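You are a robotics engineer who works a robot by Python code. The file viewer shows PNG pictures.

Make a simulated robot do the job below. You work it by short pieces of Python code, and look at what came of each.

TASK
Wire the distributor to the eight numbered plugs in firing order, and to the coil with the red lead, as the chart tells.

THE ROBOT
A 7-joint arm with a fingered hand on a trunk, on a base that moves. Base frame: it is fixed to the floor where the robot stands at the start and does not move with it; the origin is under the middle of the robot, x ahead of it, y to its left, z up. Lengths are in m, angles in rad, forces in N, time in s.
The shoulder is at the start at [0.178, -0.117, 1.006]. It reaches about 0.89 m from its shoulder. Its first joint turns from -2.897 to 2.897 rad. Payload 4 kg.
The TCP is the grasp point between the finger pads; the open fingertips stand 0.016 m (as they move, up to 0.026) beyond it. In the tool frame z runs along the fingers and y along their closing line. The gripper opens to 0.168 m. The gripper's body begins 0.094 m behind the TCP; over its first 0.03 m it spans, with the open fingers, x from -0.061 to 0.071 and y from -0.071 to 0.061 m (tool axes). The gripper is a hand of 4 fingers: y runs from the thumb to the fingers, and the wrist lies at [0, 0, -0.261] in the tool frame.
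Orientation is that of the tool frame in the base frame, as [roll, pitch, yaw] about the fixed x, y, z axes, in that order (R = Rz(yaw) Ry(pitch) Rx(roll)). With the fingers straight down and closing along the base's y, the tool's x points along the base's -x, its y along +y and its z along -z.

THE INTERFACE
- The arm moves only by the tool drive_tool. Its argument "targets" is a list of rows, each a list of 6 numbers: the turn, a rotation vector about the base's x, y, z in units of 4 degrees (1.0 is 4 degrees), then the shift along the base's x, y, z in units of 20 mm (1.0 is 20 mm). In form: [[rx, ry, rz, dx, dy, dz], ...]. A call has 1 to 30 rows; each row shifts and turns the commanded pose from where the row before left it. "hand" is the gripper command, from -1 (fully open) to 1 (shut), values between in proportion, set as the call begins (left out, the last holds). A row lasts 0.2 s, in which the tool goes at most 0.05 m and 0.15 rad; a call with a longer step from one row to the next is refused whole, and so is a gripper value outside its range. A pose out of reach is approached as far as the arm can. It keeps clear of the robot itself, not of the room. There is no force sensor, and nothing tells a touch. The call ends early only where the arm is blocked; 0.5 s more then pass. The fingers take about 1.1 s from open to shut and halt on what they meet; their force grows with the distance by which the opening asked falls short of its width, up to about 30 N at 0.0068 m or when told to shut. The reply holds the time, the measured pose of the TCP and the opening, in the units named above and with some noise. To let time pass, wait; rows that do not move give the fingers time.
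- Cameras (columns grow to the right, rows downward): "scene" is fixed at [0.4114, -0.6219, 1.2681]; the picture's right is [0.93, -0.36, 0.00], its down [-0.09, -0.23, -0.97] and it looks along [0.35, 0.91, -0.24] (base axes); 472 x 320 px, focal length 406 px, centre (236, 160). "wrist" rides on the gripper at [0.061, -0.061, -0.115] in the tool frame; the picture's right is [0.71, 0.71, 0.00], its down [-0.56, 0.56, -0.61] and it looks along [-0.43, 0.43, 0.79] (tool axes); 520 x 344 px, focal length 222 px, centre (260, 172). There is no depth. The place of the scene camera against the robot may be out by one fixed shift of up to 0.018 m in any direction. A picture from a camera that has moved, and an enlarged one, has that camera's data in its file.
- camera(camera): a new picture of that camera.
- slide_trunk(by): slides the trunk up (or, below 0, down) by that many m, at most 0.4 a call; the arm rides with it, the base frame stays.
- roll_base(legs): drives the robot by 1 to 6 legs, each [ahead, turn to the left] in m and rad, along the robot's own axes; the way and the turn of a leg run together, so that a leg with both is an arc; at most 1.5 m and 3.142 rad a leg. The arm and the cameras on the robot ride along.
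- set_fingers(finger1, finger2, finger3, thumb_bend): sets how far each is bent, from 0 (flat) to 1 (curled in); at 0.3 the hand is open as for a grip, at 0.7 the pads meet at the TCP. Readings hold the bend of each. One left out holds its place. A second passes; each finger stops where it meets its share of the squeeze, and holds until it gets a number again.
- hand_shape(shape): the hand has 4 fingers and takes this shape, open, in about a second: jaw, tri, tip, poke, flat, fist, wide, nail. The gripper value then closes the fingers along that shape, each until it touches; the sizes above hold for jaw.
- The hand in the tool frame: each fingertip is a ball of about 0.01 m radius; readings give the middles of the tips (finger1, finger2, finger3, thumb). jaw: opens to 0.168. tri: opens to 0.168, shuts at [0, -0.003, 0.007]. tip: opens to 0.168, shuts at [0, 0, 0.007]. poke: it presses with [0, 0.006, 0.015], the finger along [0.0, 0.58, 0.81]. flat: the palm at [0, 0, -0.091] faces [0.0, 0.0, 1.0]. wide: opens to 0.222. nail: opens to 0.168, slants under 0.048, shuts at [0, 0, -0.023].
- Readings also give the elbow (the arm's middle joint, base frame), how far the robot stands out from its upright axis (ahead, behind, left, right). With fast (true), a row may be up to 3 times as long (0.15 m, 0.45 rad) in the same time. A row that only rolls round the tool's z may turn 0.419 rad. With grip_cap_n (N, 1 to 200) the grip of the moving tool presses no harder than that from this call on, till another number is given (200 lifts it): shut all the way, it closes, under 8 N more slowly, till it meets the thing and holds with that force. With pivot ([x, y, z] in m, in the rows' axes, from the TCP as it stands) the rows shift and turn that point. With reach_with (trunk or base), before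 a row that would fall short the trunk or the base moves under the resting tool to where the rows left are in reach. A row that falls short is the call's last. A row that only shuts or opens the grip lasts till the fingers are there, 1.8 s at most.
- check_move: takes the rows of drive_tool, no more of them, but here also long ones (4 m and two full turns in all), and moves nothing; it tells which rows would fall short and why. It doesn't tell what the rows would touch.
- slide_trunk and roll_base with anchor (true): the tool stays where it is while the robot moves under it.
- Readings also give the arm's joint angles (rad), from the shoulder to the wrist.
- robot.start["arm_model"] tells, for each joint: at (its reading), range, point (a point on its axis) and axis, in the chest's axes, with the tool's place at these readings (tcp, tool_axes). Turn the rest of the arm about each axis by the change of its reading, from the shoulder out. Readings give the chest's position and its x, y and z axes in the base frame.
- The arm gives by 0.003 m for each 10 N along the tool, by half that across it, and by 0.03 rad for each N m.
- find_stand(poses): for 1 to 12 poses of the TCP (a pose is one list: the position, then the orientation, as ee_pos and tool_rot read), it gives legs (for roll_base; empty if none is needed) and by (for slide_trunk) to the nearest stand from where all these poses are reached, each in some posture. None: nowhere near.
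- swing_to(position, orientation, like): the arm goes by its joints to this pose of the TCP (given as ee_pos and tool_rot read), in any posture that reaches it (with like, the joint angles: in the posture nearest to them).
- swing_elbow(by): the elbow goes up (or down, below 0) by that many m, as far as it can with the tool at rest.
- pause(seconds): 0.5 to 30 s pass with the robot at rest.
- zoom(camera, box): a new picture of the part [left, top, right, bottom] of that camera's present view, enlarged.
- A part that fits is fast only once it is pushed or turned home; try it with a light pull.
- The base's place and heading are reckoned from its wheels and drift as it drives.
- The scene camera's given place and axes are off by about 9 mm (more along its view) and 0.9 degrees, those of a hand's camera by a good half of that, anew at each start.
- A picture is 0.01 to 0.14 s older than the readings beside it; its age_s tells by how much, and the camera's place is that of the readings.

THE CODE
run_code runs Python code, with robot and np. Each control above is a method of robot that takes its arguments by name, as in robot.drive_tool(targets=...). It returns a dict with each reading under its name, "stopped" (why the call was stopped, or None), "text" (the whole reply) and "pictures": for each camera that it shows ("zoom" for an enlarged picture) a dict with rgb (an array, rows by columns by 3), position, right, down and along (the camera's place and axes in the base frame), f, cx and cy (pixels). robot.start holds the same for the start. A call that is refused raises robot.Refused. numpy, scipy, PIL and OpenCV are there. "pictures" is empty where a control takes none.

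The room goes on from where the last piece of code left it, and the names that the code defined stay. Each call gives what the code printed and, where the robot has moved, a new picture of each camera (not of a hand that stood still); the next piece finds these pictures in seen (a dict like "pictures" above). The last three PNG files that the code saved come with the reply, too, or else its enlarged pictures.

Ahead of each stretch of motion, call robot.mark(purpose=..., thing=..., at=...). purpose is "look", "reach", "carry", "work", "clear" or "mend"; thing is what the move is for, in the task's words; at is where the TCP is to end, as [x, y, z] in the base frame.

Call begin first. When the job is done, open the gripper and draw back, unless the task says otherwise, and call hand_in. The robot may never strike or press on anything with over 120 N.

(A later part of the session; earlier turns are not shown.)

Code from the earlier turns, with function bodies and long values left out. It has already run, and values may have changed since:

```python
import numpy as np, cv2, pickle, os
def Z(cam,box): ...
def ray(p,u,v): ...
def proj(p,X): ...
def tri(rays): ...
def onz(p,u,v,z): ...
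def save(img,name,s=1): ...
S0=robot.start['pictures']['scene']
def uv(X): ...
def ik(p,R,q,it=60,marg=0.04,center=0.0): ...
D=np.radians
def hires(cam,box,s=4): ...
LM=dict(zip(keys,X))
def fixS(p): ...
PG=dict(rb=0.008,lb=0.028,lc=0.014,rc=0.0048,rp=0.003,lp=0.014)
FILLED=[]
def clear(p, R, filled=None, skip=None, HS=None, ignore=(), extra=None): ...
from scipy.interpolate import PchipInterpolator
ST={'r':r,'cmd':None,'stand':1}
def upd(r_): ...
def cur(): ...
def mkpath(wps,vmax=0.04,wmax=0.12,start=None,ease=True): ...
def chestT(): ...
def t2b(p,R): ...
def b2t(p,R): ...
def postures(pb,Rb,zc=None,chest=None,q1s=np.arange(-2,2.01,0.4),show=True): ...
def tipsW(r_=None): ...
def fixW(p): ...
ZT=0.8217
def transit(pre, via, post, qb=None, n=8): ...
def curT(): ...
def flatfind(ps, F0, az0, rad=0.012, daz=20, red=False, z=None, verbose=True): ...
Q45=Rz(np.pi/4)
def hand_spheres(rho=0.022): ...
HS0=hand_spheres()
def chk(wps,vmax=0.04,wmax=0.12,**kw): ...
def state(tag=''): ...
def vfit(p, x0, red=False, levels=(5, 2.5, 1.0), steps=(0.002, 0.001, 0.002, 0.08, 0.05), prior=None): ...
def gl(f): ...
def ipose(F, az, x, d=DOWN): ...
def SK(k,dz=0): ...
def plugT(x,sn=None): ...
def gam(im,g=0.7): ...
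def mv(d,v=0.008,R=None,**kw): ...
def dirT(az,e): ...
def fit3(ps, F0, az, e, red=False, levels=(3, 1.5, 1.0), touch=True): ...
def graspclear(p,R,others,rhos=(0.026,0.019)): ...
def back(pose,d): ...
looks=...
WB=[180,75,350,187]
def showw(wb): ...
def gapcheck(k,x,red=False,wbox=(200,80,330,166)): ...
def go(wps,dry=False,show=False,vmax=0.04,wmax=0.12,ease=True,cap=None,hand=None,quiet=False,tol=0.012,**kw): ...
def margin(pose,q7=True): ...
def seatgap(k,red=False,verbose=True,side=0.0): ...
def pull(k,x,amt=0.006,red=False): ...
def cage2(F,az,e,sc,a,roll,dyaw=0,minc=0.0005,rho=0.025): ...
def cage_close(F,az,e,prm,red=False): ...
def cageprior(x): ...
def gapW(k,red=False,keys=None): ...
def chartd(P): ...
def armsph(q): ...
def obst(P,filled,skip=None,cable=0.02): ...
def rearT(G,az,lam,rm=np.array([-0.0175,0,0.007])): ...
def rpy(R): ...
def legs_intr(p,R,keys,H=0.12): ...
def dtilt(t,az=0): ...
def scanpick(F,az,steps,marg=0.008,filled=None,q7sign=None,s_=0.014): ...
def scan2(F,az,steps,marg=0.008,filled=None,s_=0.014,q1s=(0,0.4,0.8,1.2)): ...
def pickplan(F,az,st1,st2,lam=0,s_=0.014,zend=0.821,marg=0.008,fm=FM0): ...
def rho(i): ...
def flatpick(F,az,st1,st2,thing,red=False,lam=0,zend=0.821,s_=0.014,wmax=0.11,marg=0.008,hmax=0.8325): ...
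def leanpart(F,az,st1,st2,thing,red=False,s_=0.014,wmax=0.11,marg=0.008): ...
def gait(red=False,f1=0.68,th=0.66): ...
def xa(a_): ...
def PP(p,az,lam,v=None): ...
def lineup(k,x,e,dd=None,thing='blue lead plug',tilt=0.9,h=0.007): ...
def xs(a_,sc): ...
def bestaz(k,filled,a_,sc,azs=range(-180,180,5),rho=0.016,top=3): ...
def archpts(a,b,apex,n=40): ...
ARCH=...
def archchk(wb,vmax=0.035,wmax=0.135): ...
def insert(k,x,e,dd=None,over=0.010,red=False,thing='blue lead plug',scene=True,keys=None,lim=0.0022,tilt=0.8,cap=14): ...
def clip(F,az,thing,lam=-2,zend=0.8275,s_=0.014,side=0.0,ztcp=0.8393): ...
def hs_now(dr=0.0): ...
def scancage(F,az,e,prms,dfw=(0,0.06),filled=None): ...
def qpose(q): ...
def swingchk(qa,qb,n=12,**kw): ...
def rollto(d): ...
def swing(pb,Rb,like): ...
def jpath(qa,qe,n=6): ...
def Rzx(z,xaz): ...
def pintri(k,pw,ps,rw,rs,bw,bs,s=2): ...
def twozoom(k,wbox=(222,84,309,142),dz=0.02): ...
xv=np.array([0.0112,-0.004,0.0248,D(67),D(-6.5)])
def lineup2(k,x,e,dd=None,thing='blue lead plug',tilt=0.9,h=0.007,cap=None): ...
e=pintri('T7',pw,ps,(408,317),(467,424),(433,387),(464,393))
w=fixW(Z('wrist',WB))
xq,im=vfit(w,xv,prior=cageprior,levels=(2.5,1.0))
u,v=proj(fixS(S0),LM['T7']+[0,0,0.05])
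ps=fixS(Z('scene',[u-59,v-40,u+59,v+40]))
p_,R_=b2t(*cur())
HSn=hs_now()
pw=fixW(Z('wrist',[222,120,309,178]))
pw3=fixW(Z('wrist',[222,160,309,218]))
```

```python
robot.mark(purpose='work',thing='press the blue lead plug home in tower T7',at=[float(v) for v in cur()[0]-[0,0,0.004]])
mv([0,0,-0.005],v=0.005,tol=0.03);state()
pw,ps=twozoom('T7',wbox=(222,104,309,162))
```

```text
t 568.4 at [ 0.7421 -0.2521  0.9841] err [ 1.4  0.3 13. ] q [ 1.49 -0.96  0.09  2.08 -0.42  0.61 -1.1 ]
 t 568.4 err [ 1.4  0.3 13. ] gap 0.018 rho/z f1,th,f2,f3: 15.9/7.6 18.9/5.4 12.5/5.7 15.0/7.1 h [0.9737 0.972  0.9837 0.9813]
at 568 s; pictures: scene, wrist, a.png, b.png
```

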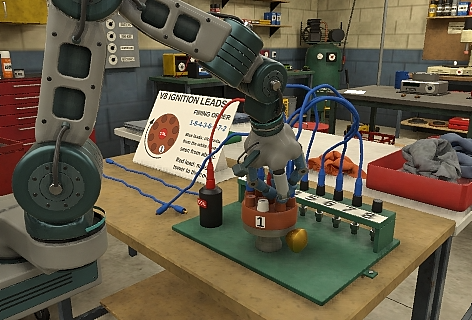

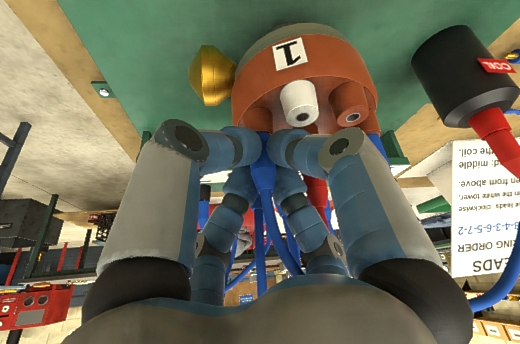

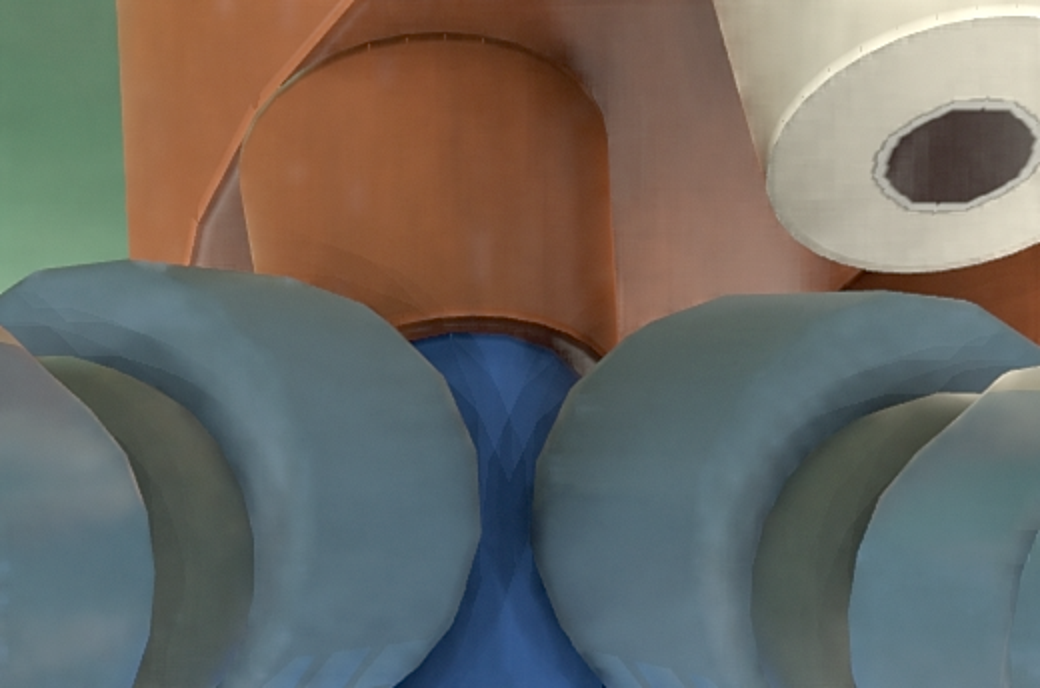

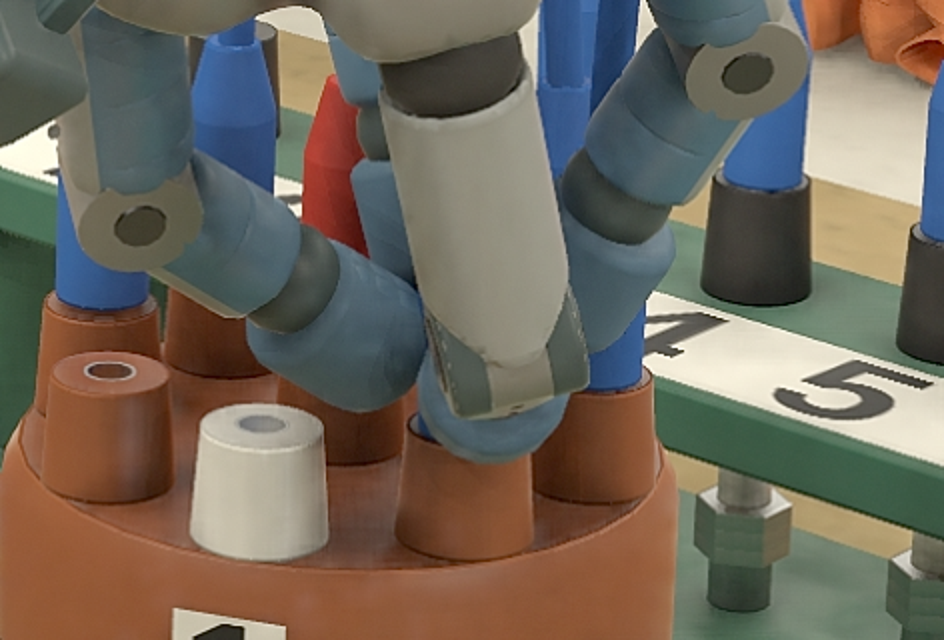

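```python
im=pull('T7',xv,0.003)
pw,ps=twozoom('T7',wbox=(222,104,309,162))
```

```text
t 569.3 at [ 0.7419 -0.2514  0.9857] err [ 1.1  1.  -1.4] q [ 1.48 -0.96  0.08  2.07 -0.43  0.63 -1.09]
 t 569.3 err [ 1.1  1.  -1.4] gap 0.0171 rho/z f1,th,f2,f3: 15.9/7.6 18.9/5.4 12.5/5.7 15.0/7.1 h [0.9755 0.9737 0.9852 0.9826]
face-socket if no slip [ 1.6 -1.  -2.1]
at 569 s; pictures: scene, wrist, a.png, b.png
```

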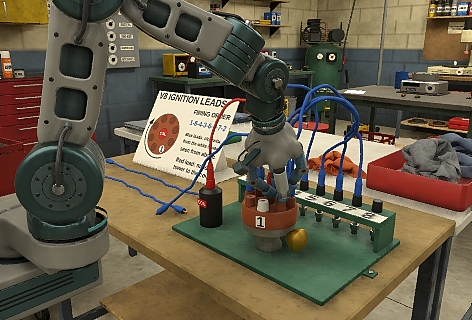

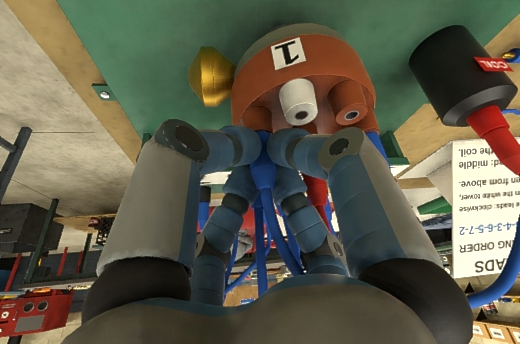

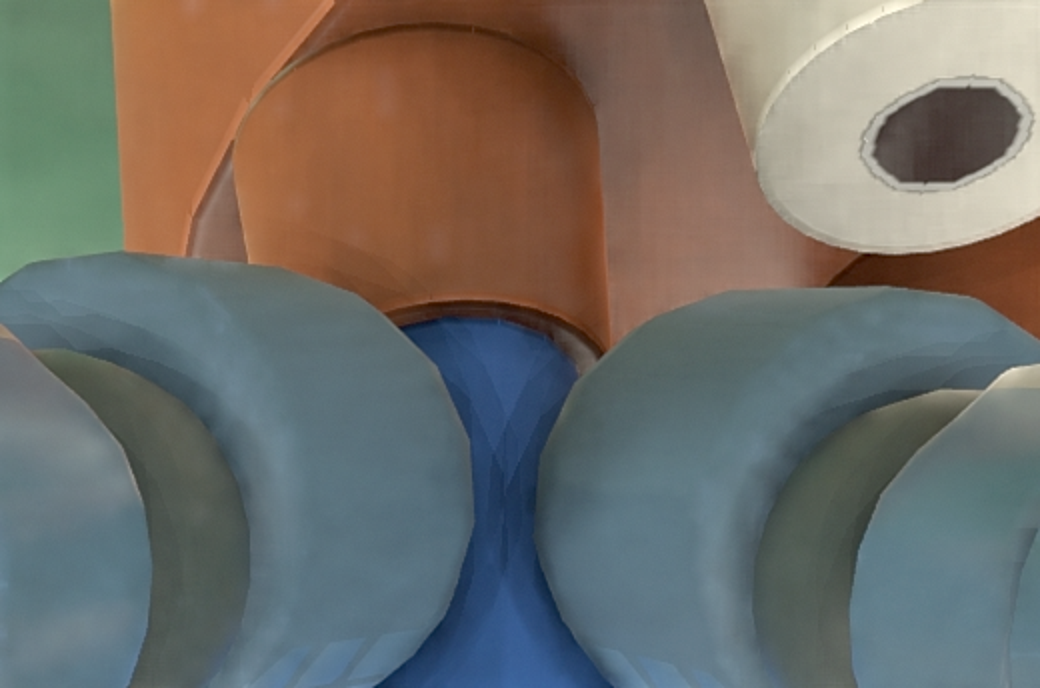

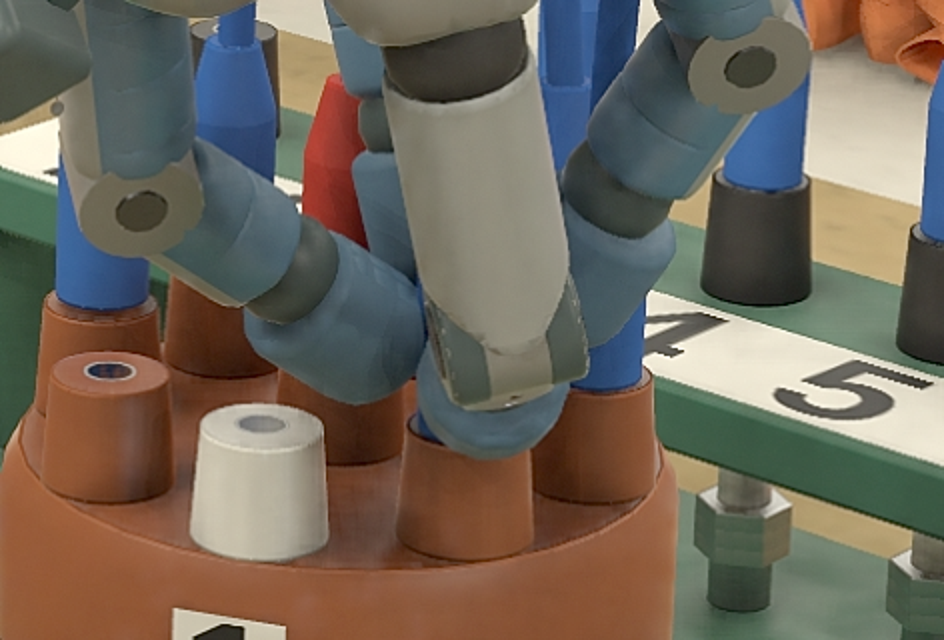

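```python
mv([0,0,0.002],v=0.005,tol=0.025);state()
pw,ps=twozoom('T7',wbox=(222,104,309,162))
save(np.vstack([gam(pw['rgb'])[100:240,100:420]]),'a.png',3)
```

```text
t 569.7 at [ 0.7418 -0.2515  0.9859] err [ 1.1  0.9 -3.2] q [ 1.48 -0.96  0.08  2.07 -0.43  0.64 -1.09]
 t 569.7 err [ 1.1  0.9 -3.2] gap 0.017 rho/z f1,th,f2,f3: 15.9/7.6 18.9/5.4 12.5/5.7 15.0/7.1 h [0.9758 0.9739 0.9854 0.9828]
at 570 s; pictures: scene, wrist, b.png, a.png
```

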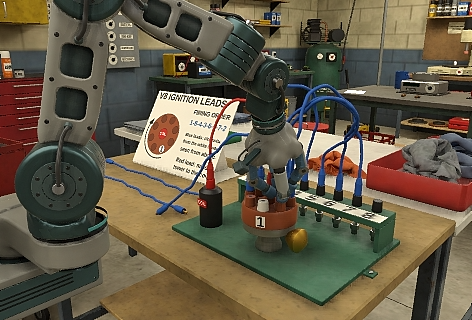

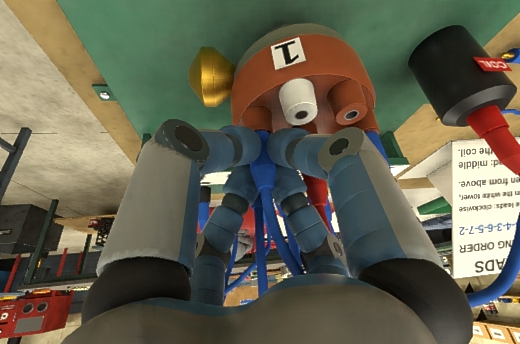

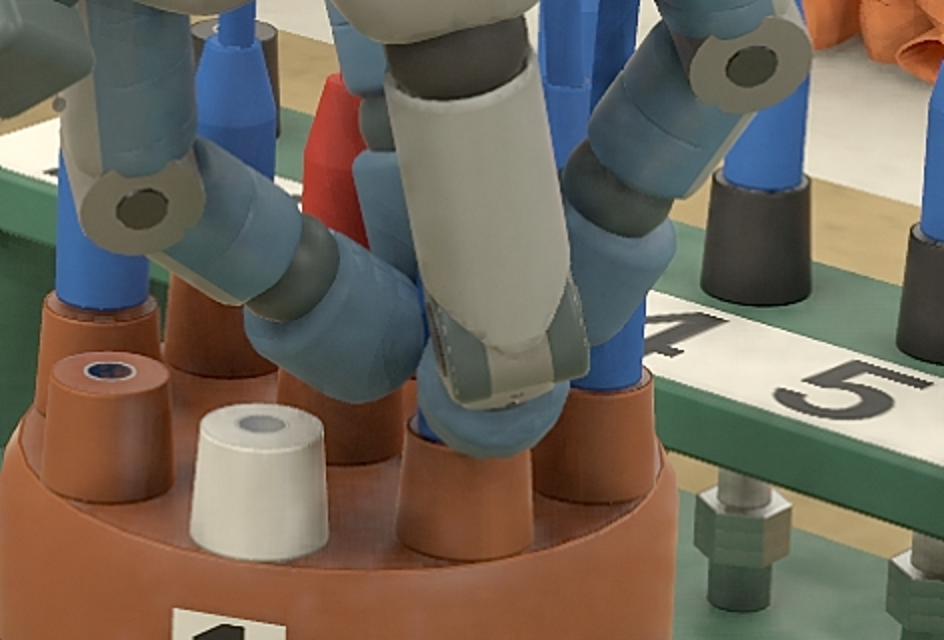

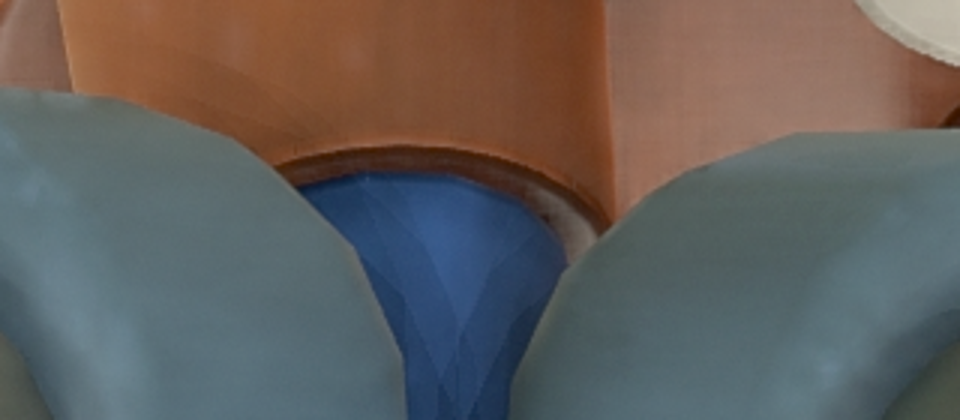

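```python
p_,R_=curT();Xd=(R_@Q45.T)[:,0];Xd=np.r_[Xd[:2],0];Xd/=np.linalg.norm(Xd);print(Xd)
pm=b2t(*cur())[0]
HSo=hand_spheres(0.022);print(clear(pm,R_,HS=HSo,ignore=('T7',)))
end=pm+Xd*0.07+[0,0,0.045]
robot.mark(purpose='clear',thing='blue lead plug in tower T7',at=[float(v) for v in t2b(end,R_)[0]])
go([t2b(p_+[0,0,-0.003],R_)+(0.006,)],tol=0.02)
upd(robot.drive_tool(targets=[[0,0,0,0,0,0]],hand=0.695,grip_cap_n=14));state()
p_,R_=curT()
go([t2b(p_+[0,0,0.016]+Xd*0.002,R_)+(0.008,),t2b(p_+[0,0,0.028]+Xd*0.016,R_)+(0.012,),t2b(end,R_)+(0.02,)]);state()
FILLED.append('T7')
for k in ['T7','T6','C','T2','T3']: seatgap(k,red=(k=='C'))
save(hires('scene',(90,60,390,260),4)['rgb'],'a.png')
```

```text
[-0.997  -0.0778  0.    ]
(-0.0013, 'plugC', 'f2')
t 570.1 at [ 0.7418 -0.2515  0.9858] err [ 1.1  0.9 -0.3] q [ 1.48 -0.96  0.08  2.08 -0.43  0.63 -1.09]
 t 571.3 err [-0.9 -0.1  0.2] gap 0.0268 rho/z f1,th,f2,f3: 22.6/6.6 22.5/7.3 24.8/6.1 22.2/5.6 h [0.9752 0.971  0.9905 0.9864]
t 573.3 at [ 0.6721 -0.2557  1.0311] err [0.1 1.3 0.2] q [ 1.61 -0.95 -0.13  2.14 -0.55  0.78 -1.08]
 t 573.3 err [0.1 1.3 0.2] gap 0.0254 rho/z f1,th,f2,f3: 22.7/7.1 22.5/7.3 22.0/6.3 22.2/5.6 h [1.0195 1.0158 1.0338 1.0313]
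T7 gap mm 0.6 level 1.00
T6 gap mm -0.1 level 1.00
C gap mm 0.2 level 0.98
T2 gap mm 1.3 level 1.00
T3 gap mm -3.0 level 0.00
at 573 s; pictures: scene, wrist, a.png
```

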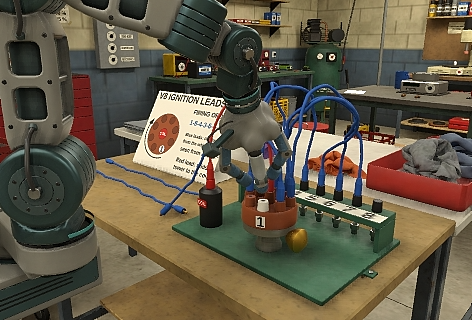

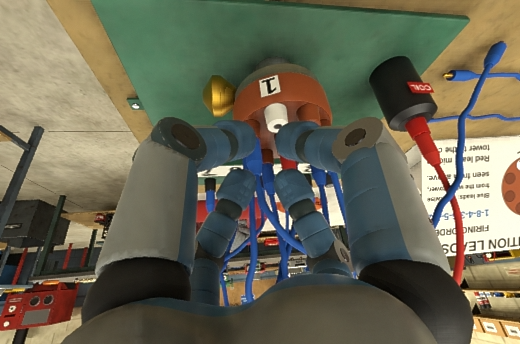

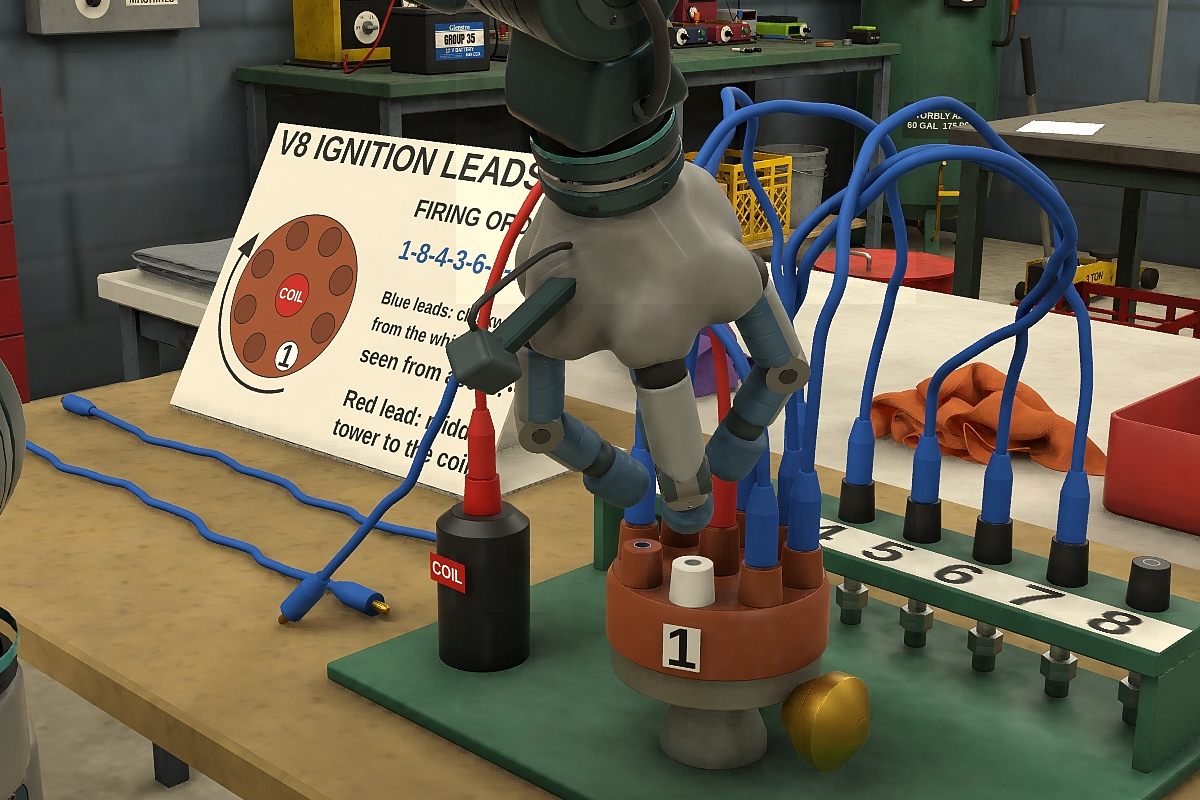

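```python
ps0=hires('scene',(140,185,200,230),6);ps0=fixS(ps0)
pw0=fixW(Z('wrist',[433,20,520,78]))
save(np.hstack([ps0['rgb'][:270],pw0['rgb'][:270]]),'a.png',1.5)
Ps=fixS(S0)
X=onz(Ps,90+283/4,60+620/4,ZT+0.003);print(uv(X))
Pw=fixW(robot.camera(camera='wrist')['pictures']['wrist'])
a_,r1=tri([ray(Ps,90+303/4,60+597/4),ray(Pw,494,55)]);print(uv(a_),r1)
b_,r2=tri([ray(Ps,90+327/4,60+572/4),ray(Pw,485,72)]);print(uv(b_),r2)
```

```text
[0.697  0.1185 0.8247]
[0.7097 0.1101 0.8388] [np.float64(0.001817724541231932), np.float64(0.0018177245412318536)]
[0.7274 0.1065 0.853 ] [np.float64(0.0016845227053126643), np.float64(0.0016845227053127448)]
at 573 s; pictures: a.png
```

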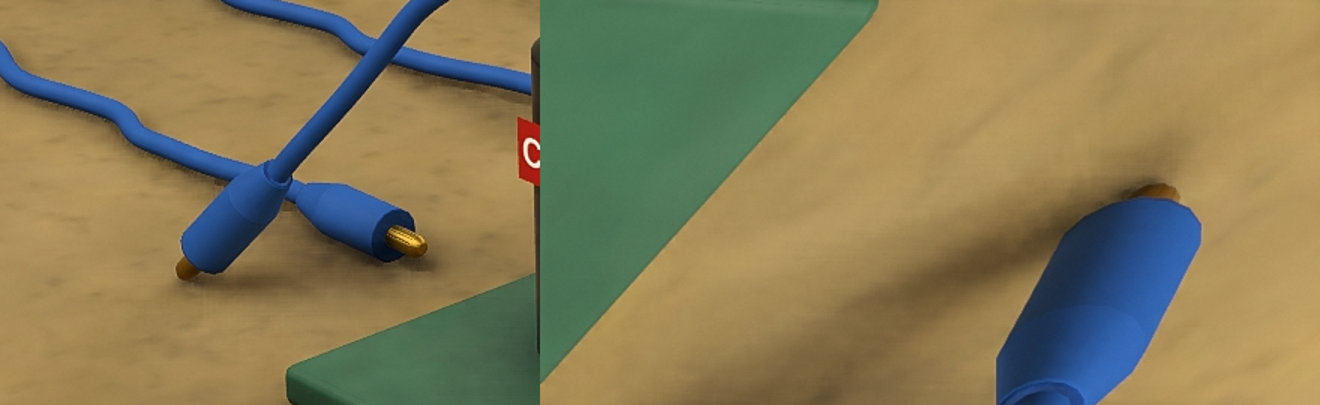

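```python
pw_,ps_=looks(np.array([0.708,0.11,0.838]),wz=100,sw=70)
best=None
for az0 in (150,170,130):
    Fq,azq,eq,im=fit3([pw_,ps_],np.array([0.702,0.113,0.8315]),D(az0),D(-38))
    save(im,'a.png',1.3)
    if az0==150: F2,az2,e2,im2=Fq,azq,eq,im
save(im2,'a.png',1.3)
pw4,ps4=looks(np.array([0.751,0.088,0.83]));F4,az4,im,sc_=flatfind([pw4,ps4],np.array([0.751,0.088,0.83]),D(-88));save(im,'b.png',1.2)
```

```text
F [0.7004 0.1132 0.8321] az 111.9 e -43.6 score 0.16
F [0.704  0.1133 0.8313] az 166.4 e -37.1 score 0.09
F [0.7006 0.1134 0.832 ] az 111.7 e -43.5 score 0.16
plug at 0.7534 0.0846 az -89.5 score 0.28
at 573 s; pictures: a.png, b.png
```

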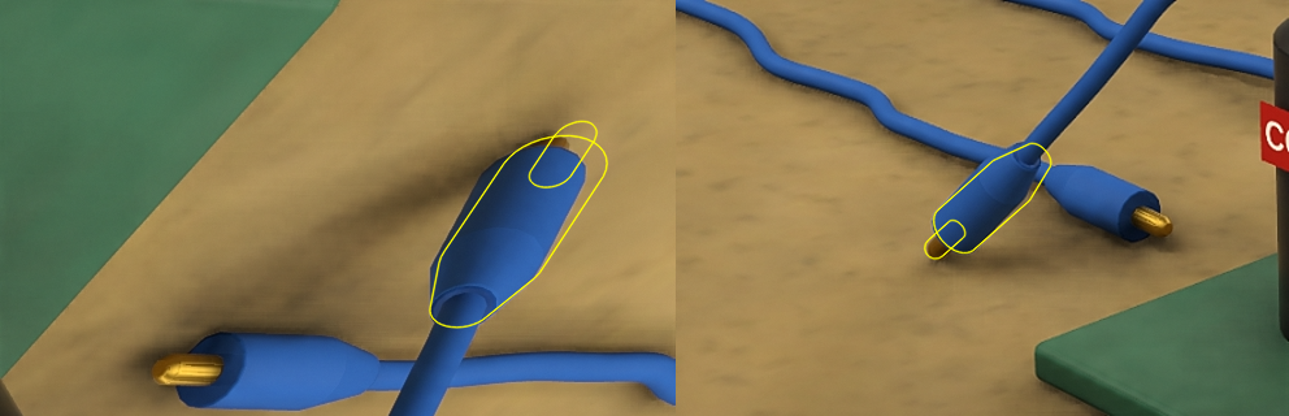

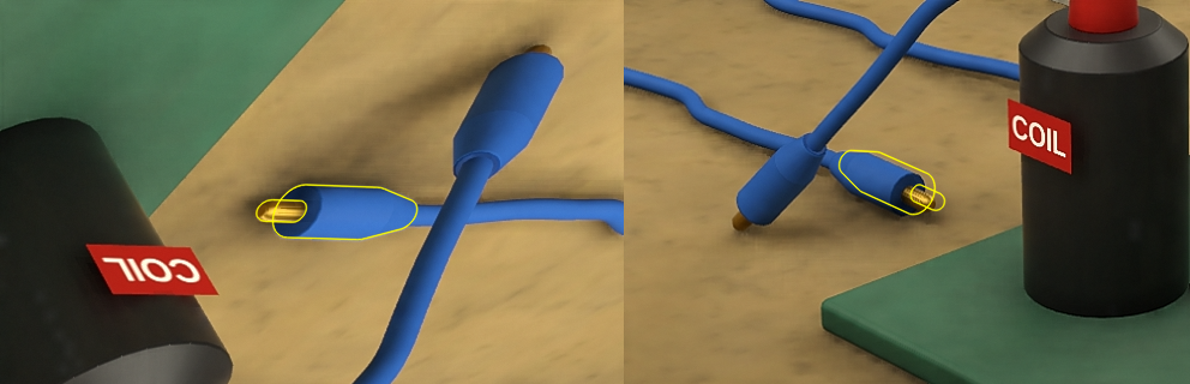

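```python
pw=hires('wrist',(260,100,520,344),4);save(gam(pw['rgb']),'a.png',1)
ps=hires('scene',(180,100,300,200),6);save(gam(ps['rgb']),'b.png',1.3)
```

```text
at 573 s; pictures: a.png, b.png
```

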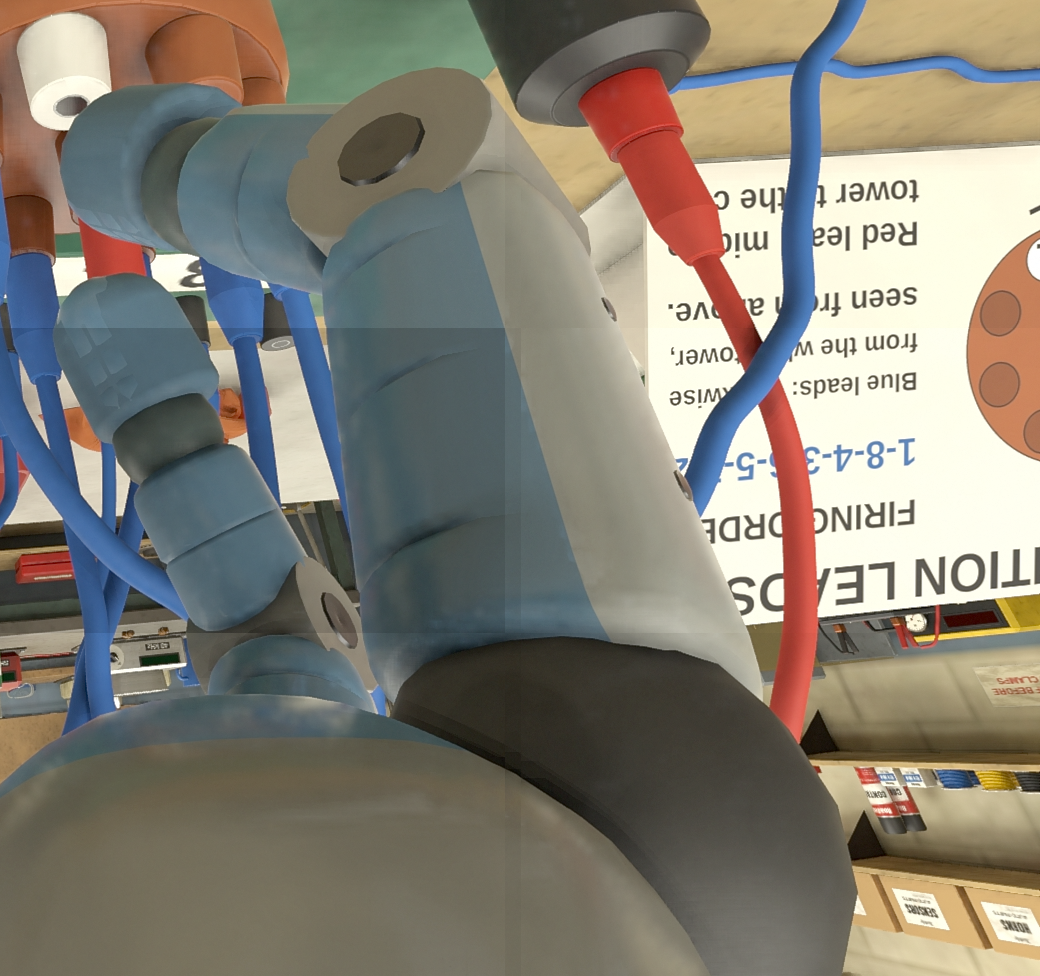

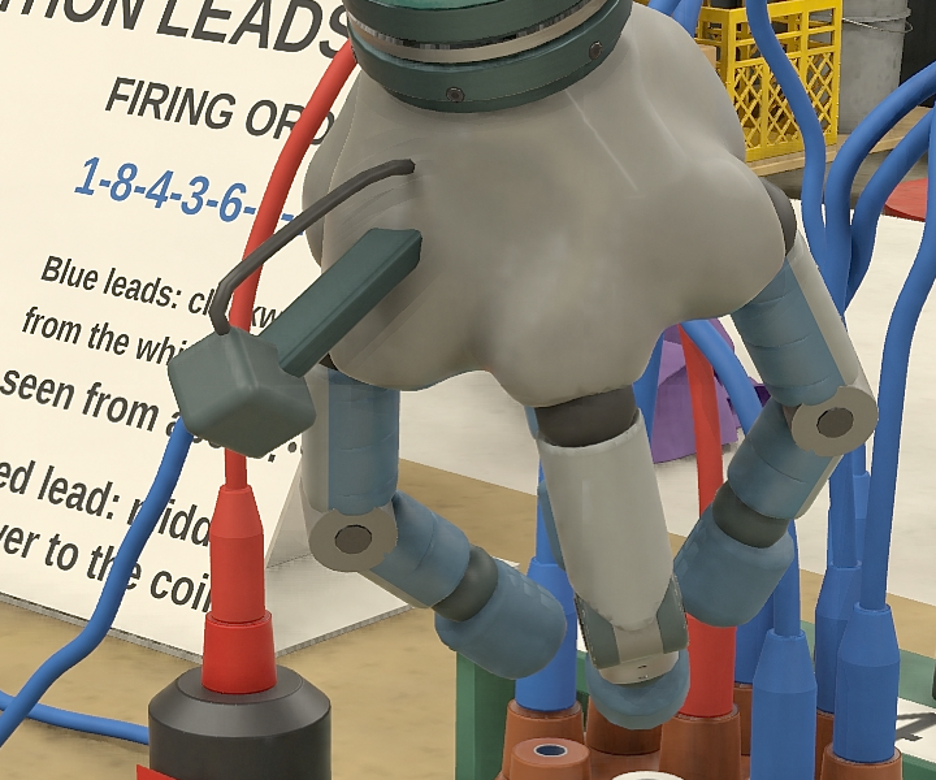

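```python
F2=np.array([0.7004,0.1132,0.8321]);az2=D(112);e2=D(-43.5)
oth={'L4':(np.array([0.752,0.086,0.8297]),dirT(D(-88),0))}
prms=[(0.025,56,0,0),(0.025,56,30,0),(0.025,56,-30,0),(0.025,56,60,0),(0.025,56,-60,0),(0.025,62,0,0)]
scancage(F2,az2,e2,prms,dfw=(0,))
for prm in prms:
    gp,up=cage2(F2,az2,e2,*prm);print(prm,graspclear(*gp,oth));showw([t2b(*gp)])
for a_ in (56,62,68): print(a_,bestaz('P2',FILLED,a_,0.024,top=4))
xx=xs(60,0.024)
for az_ in (-100,-85,-70,-55,-40,-20,0):
    pz=ipose(SK('P2'),az_,xx);m=margin(pz)
    if m:
        P,r_=armsph(m[1]);dc=(chartd(np.vstack([HS0[0]@pz[1].T+pz[0],P]))-np.r_[HS0[1],r_]).min()
    print(az_,clear(*pz,HS=hand_spheres(0.016),ignore=('P2',)),None if m is None else (round(m[0],2),np.round(m[1],2),round(dc,3)))
```

```text
(0.025, 56, 0, 0) up 0.0000 m0.69 q1 1.2 (0.0247, 'board', 'f3')
(0.025, 56, 30, 0) up 0.0000 m0.80 q1 -1.2 (0.0257, 'board', 'f2')
(0.025, 56, -30, 0) up 0.0000 m0.38 q1 -1.2 (0.0156, 'board', 'f3')
(0.025, 56, 60, 0) up 0.0000 m0.72 q1 -0.4 (0.0152, 'board', 'f2')
(0.025, 56, -60, 0) up 0.0000 m0.27 q1 -1.2 (0.0131, 'board', 'f3')
(0.025, 62, 0, 0) up 0.0000 m0.73 q1 1.2 (0.0103, 'plugcoil', 'arm')
(0.025, 56, 0, 0) (np.float64(0.007124120939897553), 'L4', np.str_('f2'))
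[0.708 0.095 0.856] z [-0.08  0.2  -0.98] Xaz 112
(0.025, 56, 30, 0) (np.float64(0.008588223382819709), 'L4', np.str_('f1'))
[0.71  0.095 0.856] z [-0.36  0.14 -0.92] Xaz 87
(0.025, 56, -30, 0) (np.float64(0.008642959748155321), 'table', np.str_('f3'))
[0.706 0.094 0.856] z [ 0.16  0.35 -0.92] Xaz 137
(0.025, 56, 60, 0) (np.float64(-0.006107396137253791), 'L4', np.str_('f1'))
[0.711 0.095 0.855] z [-0.6   0.2  -0.77] Xaz 66
(0.025, 56, -60, 0) (np.float64(0.004710918737348746), 'table', np.str_('th'))
[0.705 0.092 0.855] z [ 0.3   0.56 -0.77] Xaz 158
(0.025, 62, 0, 0) (np.float64(0.005159499506524497), 'L4', np.str_('f2'))
[0.708 0.094 0.856] z [-0.12  0.29 -0.95] Xaz 112
56 -90:21.6(P1) 170:12.0(plugP3) 10:11.5(plugP3) 100:3.3(plugP3)
62 -90:22.1(plugP3) 10:13.1(plugP3) 175:12.4(plugP3) 90:10.6(plugP3)
68 -90:20.6(plugP3) 175:14.8(plugP3) 5:14.4(plugP3) 90:11.7(plugP3)
-100 (0.0196, 'plugP3', 'f2') None
-85 (0.0215, 'plugP3', 'f3') (np.float64(0.44), array([-0.4 ,  0.26,  0.76,  1.2 ,  1.03,  0.95, -0.07]), np.float64(0.134))
-70 (0.0171, 'plugP3', 'f3') (np.float64(0.72), array([-0.4 ,  0.29,  0.56,  1.52,  0.74,  0.77, -0.05]), np.float64(0.161))
-55 (0.0137, 'plugP3', 'f3') (np.float64(0.96), array([-0.8 ,  0.89,  0.57,  1.48,  0.51,  0.66, -0.31]), np.float64(0.193))
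-40 (0.0111, 'plugP3', 'f3') (np.float64(0.94), array([-0.8 ,  0.99,  0.48,  1.63,  0.29,  0.55, -0.48]), np.float64(0.204))
-20 (0.0069, 'plugP3', 'f3') (np.float64(0.87), array([-0.8 ,  1.15,  0.43,  1.7 ,  0.  ,  0.49, -0.78]), np.float64(0.221))
0 (0.0094, 'plugP3', 'f3') (np.float64(0.93), array([-0.8 ,  1.31,  0.48,  1.63, -0.29,  0.55, -1.08]), np.float64(0.23))
at 573 s; pictures: none, as the robot has not moved
```

```python
def poly(P,n=40):
    P=np.array(P,float);s_=np.r_[0,np.cumsum(np.linalg.norm(np.diff(P,axis=0),axis=1))];return PchipInterpolator(s_,P)(np.linspace(0,s_[-1],n))
ARCH['L1']=poly([(0.742,-0.252,1.0),(0.74,-0.23,1.06),(0.735,-0.17,1.09),(0.735,-0.09,1.07),(0.735,-0.03,1.01),(0.735,0.01,0.95),(0.725,0.05,0.90),(0.712,0.085,0.861)])
def armarch(wb,vmax=0.035,wmax=0.135):
    rows,pp,RR=mkpath(wb,vmax,wmax);q=np.array(ST['r']['joint angles']);c_,Rc=chestT();o={k:(9,) for k in ARCH}
    for i,(p,R) in enumerate(zip(pp,RR)):
        q,e=ik(Rc.T@(p-c_),Rc.T@R,q,marg=0.01);P,r_=armsph(q)
        for k,Q in ARCH.items():
            d=np.linalg.norm(P[:,None]-Q[None],axis=2).min(1)-r_-0.003
            if d.min()<o[k][0]: o[k]=(round(float(d.min()),3),int(d.argmin()),i)
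    print('arm',o)
prm=(0.025,56,8,0);gp,up=cage2(F2,az2,e2,*prm)
L=postures(*t2b(*gp),q1s=[0.4,0.8,1.2,1.6])
vias=[(0.635,-0.19,1.04),(0.62,-0.06,1.03),(0.645,0.06,0.99)]
for m,qb in L:
    wb=transit([],vias,[back(gp,0.075),back(gp,0.04)+(0.02,)],n=8,qb=qb);go(wb+[t2b(*gp)],dry=True);archchk(wb);armarch(wb)
showw(wb)
```

```text
[ 0.4  -0.73  0.27  2.31 -0.27  0.64  1.  ] margin 0.26
[ 0.8  -1.24  0.42  2.05 -0.3   0.71  1.15] margin 0.52
[ 1.2  -1.65  0.62  1.72 -0.34  0.84  1.22] margin 0.70
[ 1.6  -2.    0.84  1.31 -0.44  1.02  1.29] margin 0.36
n 19 ikerr 0.0001 worst (0.0208, 'plugcoil', 'arm', 19) chart (0.204, 'f1', 19) table 0.013 q [ 0.71 -1.14  0.39  2.11 -0.29  0.69  1.12]
{'red': (0.044, 'palm', 16), 'T4': (0.108, 'f2', 0), 'T5': (0.101, 'f2', 0), 'T6': (0.074, 'f3', 0), 'T3': (0.095, 'f2', 0), 'L1': (0.005, 'f2', 18)}
arm {'red': (0.01, 14, 18), 'T4': (0.159, 12, 17), 'T5': (0.169, 16, 0), 'T6': (0.139, 16, 0), 'T3': (0.105, 12, 16), 'L1': (0.036, 16, 18)}
n 19 ikerr 0.0001 worst (0.0208, 'plugcoil', 'arm', 19) chart (0.204, 'f1', 19) table 0.013 q [ 0.72 -1.14  0.39  2.11 -0.29  0.69  1.12]
{'red': (0.044, 'palm', 16), 'T4': (0.108, 'f2', 0), 'T5': (0.101, 'f2', 0), 'T6': (0.074, 'f3', 0), 'T3': (0.095, 'f2', 0), 'L1': (0.005, 'f2', 18)}
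arm {'red': (0.01, 14, 18), 'T4': (0.159, 12, 17), 'T5': (0.169, 16, 0), 'T6': (0.139, 16, 0), 'T3': (0.105, 12, 16), 'L1': (0.036, 16, 18)}
n 18 ikerr 0.0001 worst (0.0208, 'plugcoil', 'arm', 18) chart (0.204, 'f1', 18) table 0.013 q [ 0.72 -1.14  0.39  2.11 -0.29  0.69  1.12]
{'red': (0.044, 'palm', 15), 'T4': (0.108, 'f2', 0), 'T5': (0.101, 'f2', 0), 'T6': (0.074, 'f3', 0), 'T3': (0.095, 'f2', 0), 'L1': (0.005, 'f2', 17)}
arm {'red': (0.01, 14, 17), 'T4': (0.159, 12, 16), 'T5': (0.169, 16, 0), 'T6': (0.139, 16, 0), 'T3': (0.105, 12, 15), 'L1': (0.036, 16, 17)}
n 18 ikerr 0.0001 worst (0.0208, 'plugcoil', 'arm', 18) chart (0.204, 'f1', 18) table 0.013 q [ 0.72 -1.15  0.39  2.11 -0.29  0.69  1.13]
{'red': (0.044, 'palm', 15), 'T4': (0.108, 'f2', 0), 'T5': (0.101, 'f2', 0), 'T6': (0.074, 'f3', 0), 'T3': (0.095, 'f2', 0), 'L1': (0.005, 'f2', 17)}
arm {'red': (0.01, 14, 17), 'T4': (0.159, 12, 16), 'T5': (0.169, 16, 0), 'T6': (0.139, 16, 0), 'T3': (0.105, 12, 15), 'L1': (0.036, 16, 17)}
[ 0.643 -0.21   1.039] z [ 0.35  0.19 -0.92] Xaz 174
[ 0.627 -0.16   1.039] z [ 0.25  0.24 -0.94] Xaz 167
[ 0.619 -0.104  1.035] z [ 0.14  0.27 -0.95] Xaz 163
[ 0.621 -0.051  1.029] z [ 0.03  0.27 -0.96] Xaz 158
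[0.63  0.005 1.015] z [-0.07  0.25 -0.97] Xaz 151
[0.642 0.054 0.994] z [-0.14  0.21 -0.97] Xaz 141
[0.669 0.078 0.967] z [-0.16  0.18 -0.97] Xaz 125
[0.72  0.082 0.929] z [-0.15  0.17 -0.97] Xaz 105
[0.714 0.088 0.895] z [-0.15  0.17 -0.97] Xaz 105
at 573 s; pictures: none, as the robot has not moved
```

```python
prm=(0.025,56,-4,0);gp,up=cage2(F2,az2,e2,*prm)
wb=transit([],vias,[back(gp,0.075),back(gp,0.04)+(0.02,)],n=8,qb=L[1][1]);go(wb+[t2b(*gp)],dry=True);armarch(wb)
if chk(wb+[t2b(*gp)]) and ST['chart']>0.03:
    robot.mark(purpose='reach',thing='other plug of the blue lead for plug 2',at=[float(v) for v in t2b(*gp)[0]]);go(wb,hand=0.6,cap=14,wmax=0.14);state()
    pw,ps=looks(F2-0.012*dirT(az2,e2));F2,az2,e2,im=fit3([pw,ps],F2,az2,e2);save(im,'a.png',1.3)
```

```text
n 18 ikerr 0.0001 worst (0.0181, 'plugcoil', 'arm', 18) chart (0.217, 'f2', 18) table 0.014 q [ 0.75 -1.2   0.31  2.22 -0.25  0.53  0.94]
arm {'red': (0.01, 15, 16), 'T4': (0.166, 13, 16), 'T5': (0.169, 16, 0), 'T6': (0.139, 16, 0), 'T3': (0.118, 13, 15), 'L1': (0.029, 16, 17)}
n 18 ikerr 0.0001 worst (0.0181, 'plugcoil', 'arm', 18) chart (0.217, 'f2', 18) table 0.014 q [ 0.75 -1.2   0.31  2.22 -0.25  0.53  0.94]
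every row is in reach
t 576.9 at [0.7093 0.0871 0.8945] err [-0.1  0.9 -0.6] q [ 0.86 -1.28  0.25  2.15 -0.28  0.68  0.97]
 t 576.9 err [-0.1  0.9 -0.6] gap 0.0345 rho/z f1,th,f2,f3: 25.8/6.9 26.4/5.7 26.2/7.0 27.0/6.0 h [0.8926 0.8921 0.8845 0.8835]
F [0.7008 0.1102 0.8334] az 104.8 e -49.7 score 0.31
at 577 s; pictures: scene, wrist, a.png
```

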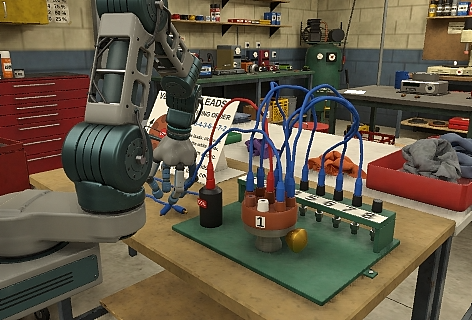

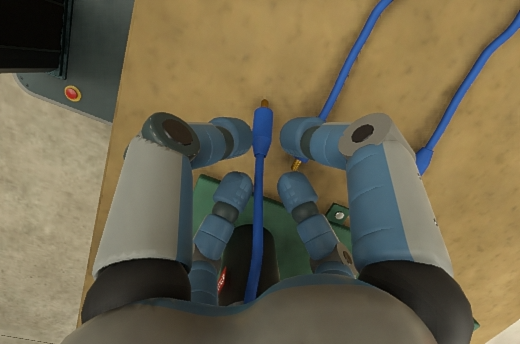

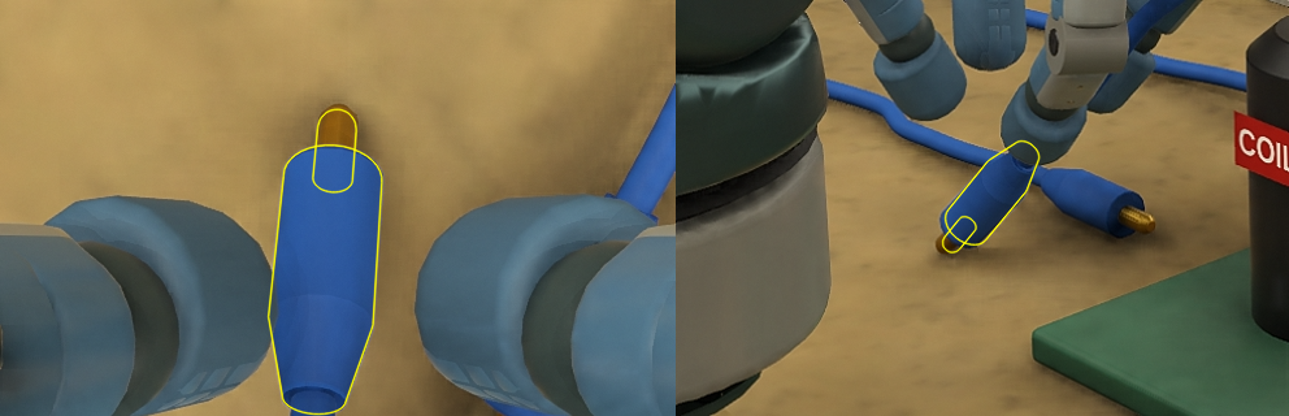

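```python
F2=np.array([0.7005,0.1108,0.8330]);az2=D(106);e2=D(-47.5)
prm=(0.026,56,0,0);gp,up=cage2(F2,az2,e2,*prm);print(up,graspclear(*gp,oth))
x=cage_close(F2,az2,e2,prm)
```

```text
0 (np.float64(0.014239502103421401), 'L4', np.str_('f2'))
t 578.2 at [0.7053 0.0925 0.8604] err [-0.4  0.4  0.7] q [ 0.78 -1.3   0.32  2.18 -0.17  0.61  1.14]
 t 578.2 err [-0.4  0.4  0.7] gap 0.0345 rho/z f1,th,f2,f3: 25.8/6.9 26.4/5.7 26.2/7.0 27.0/6.0 h [0.8561 0.8575 0.8507 0.8517]
 t 579.6 err [-0.3  0.5  0.9] gap 0.0167 rho/z f1,th,f2,f3: 14.9/5.8 16.4/5.6 15.2/6.6 17.8/6.2 h [0.8564 0.8568 0.8525 0.8526]
F [ 0.0158 -0.0011  0.0295] a 56.4 b 1.1 | s23 up8.5 r15.0 | s22 up10.2 r13.9 | s33 up-9.4 r15.7 | s35 up-10.8 r15.3 score 0.30
at 580 s; pictures: scene, wrist, b.png
```

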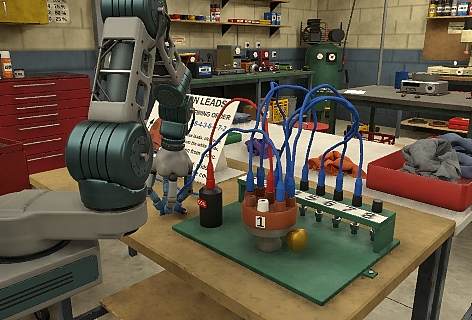

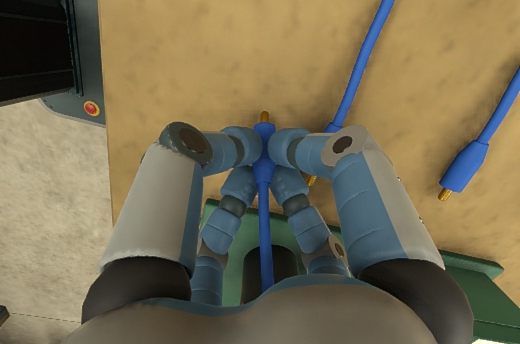

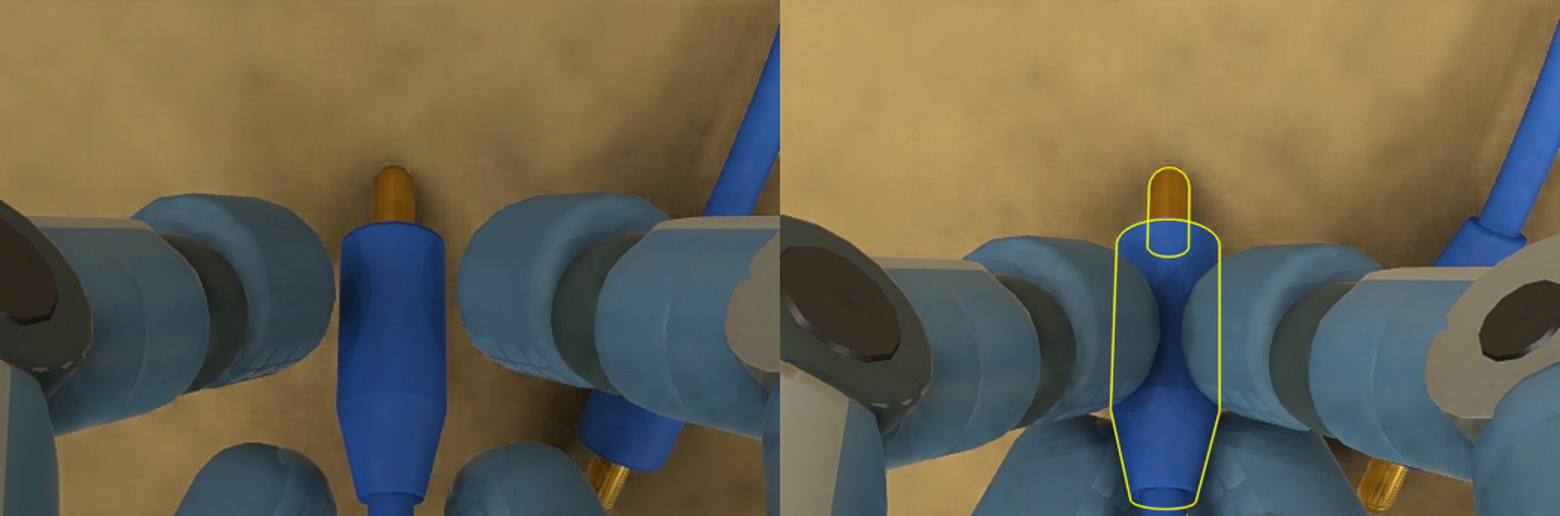

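```python
ARCH.pop('L1',None)
azP2=-72
tgt=ipose(SK('P2',0.028),azP2,x);top=ipose(SK('P2',0.06)+[0,0.008,0],azP2,x)
L=postures(*t2b(*tgt),q1s=[-0.8,-0.4,0,0.3])
p_,R_=curT();pre=[(p_+[-0.004,0,0.03],R_,0.02)]
vias=[(0.68,0.07,1.02),(0.675,0.02,1.15),(0.73,-0.02,1.225),(0.83,-0.01,1.21),(0.915,-0.01,1.11)]
for m,qb in L[1:3]:
    wb=transit(pre,vias,[top,tgt+(0.015,)],qb=qb,n=12);print(chk(wb,vmax=0.033,wmax=0.11));archchk(wb);armarch(wb)
showw(wb)
```

```text
[-0.8   0.76  0.77  1.09  0.97  0.86 -0.38] margin 0.49
[-0.4   0.24  0.59  1.41  0.94  0.82 -0.17] margin 0.53
[ 0.   -0.33  0.58  1.43  1.03  0.87 -0.09] margin 0.44
[ 0.3  -0.74  0.71  1.23  1.2   0.95 -0.17] margin 0.27
n 27 ikerr 0.0001 worst (0.021, 'plugP3', 'f3', 27) chart (0.156, 'arm', 27) table 0.019 q [ 0.41 -0.89  0.81  1.05  1.34  0.98 -0.3 ]
every row is in reach
True
{'red': (0.052, 'wrist', 0), 'T4': (0.145, 'f3', 26), 'T5': (0.117, 'f3', 26), 'T6': (0.203, 'f3', 15), 'T3': (0.019, 'f3', 26)}
arm {'red': (0.024, 15, 0), 'T4': (0.185, 13, 0), 'T5': (0.182, 16, 26), 'T6': (0.225, 12, 0), 'T3': (0.088, 16, 26)}
n 27 ikerr 0.0002 worst (0.021, 'plugP3', 'f3', 27) chart (0.158, 'arm', 27) table 0.019 q [ 0.37 -0.84  0.77  1.13  1.28  0.97 -0.24]
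every row is in reach
True
{'red': (0.052, 'wrist', 0), 'T4': (0.145, 'f3', 26), 'T5': (0.117, 'f3', 26), 'T6': (0.196, 'f3', 15), 'T3': (0.019, 'f3', 26)}
arm {'red': (0.024, 15, 0), 'T4': (0.185, 13, 0), 'T5': (0.182, 16, 26), 'T6': (0.225, 12, 0), 'T3': (0.088, 16, 26)}
[0.702 0.092 0.89 ] z [-0.04  0.14 -0.99] Xaz 106
[0.69  0.085 0.948] z [ 0.07  0.13 -0.99] Xaz 115
[0.682 0.074 1.005] z [ 0.18  0.14 -0.97] Xaz 122
[0.676 0.056 1.062] z [ 0.28  0.17 -0.94] Xaz 125
[0.673 0.032 1.118] z [ 0.37  0.21 -0.9 ] Xaz 125
[0.681 0.013 1.17 ] z [ 0.46  0.24 -0.85] Xaz 123
[ 0.716 -0.013  1.22 ] z [ 0.58  0.22 -0.79] Xaz 116
[ 0.766 -0.021  1.222] z [ 0.6   0.11 -0.79] Xaz 109
[ 0.827 -0.01   1.211] z [ 0.59 -0.03 -0.81] Xaz 104
[ 0.871 -0.006  1.178] z [ 0.51 -0.17 -0.84] Xaz 103
[ 0.906 -0.007  1.124] z [ 0.39 -0.32 -0.86] Xaz 104
[ 0.934 -0.023  1.075] z [ 0.27 -0.44 -0.86] Xaz 107
[ 0.953 -0.051  1.025] z [ 0.16 -0.53 -0.83] Xaz 109
[ 0.953 -0.059  0.993] z [ 0.16 -0.53 -0.83] Xaz 109
at 580 s; pictures: scene, wrist
```

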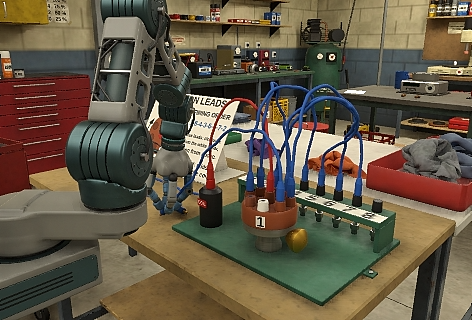

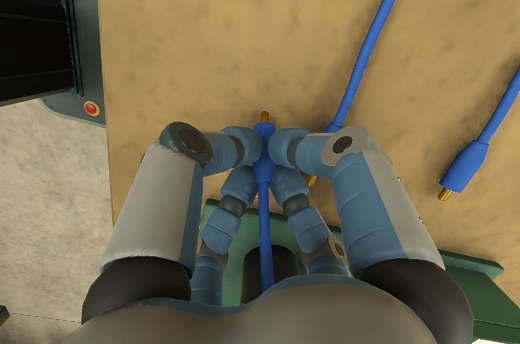

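```python
robot.mark(purpose='carry',thing='blue lead to plug 2',at=[float(v) for v in t2b(*tgt)[0]])
ok=go(wb[:10],vmax=0.033,wmax=0.11,cap=7);state()
w=fixW(Z('wrist',WB));x2,im=vfit(w,x,prior=cageprior);save(im,'b.png',1.5)
save(hires('scene',(150,0,400,250),4)['rgb'],'a.png')
```

```text
t 583.8 at [ 0.8712 -0.0059  1.179 ] err [0.5 0.6 1.2] q [ 0.69 -1.39  0.13  1.34  1.18  1.05 -0.02]
 t 583.8 err [0.5 0.6 1.2] gap 0.0157 rho/z f1,th,f2,f3: 14.9/5.8 16.3/6.4 15.2/6.6 16.7/5.7 h [1.1755 1.1649 1.1815 1.1724]
F [ 0.0143 -0.0005  0.0301] a 60.0 b 1.7 | s23 up8.6 r14.8 | s22 up9.2 r14.1 | s32 up-9.9 r15.8 | s34 up-9.9 r14.7 score 0.22
at 584 s; pictures: scene, wrist, b.png, a.png
```

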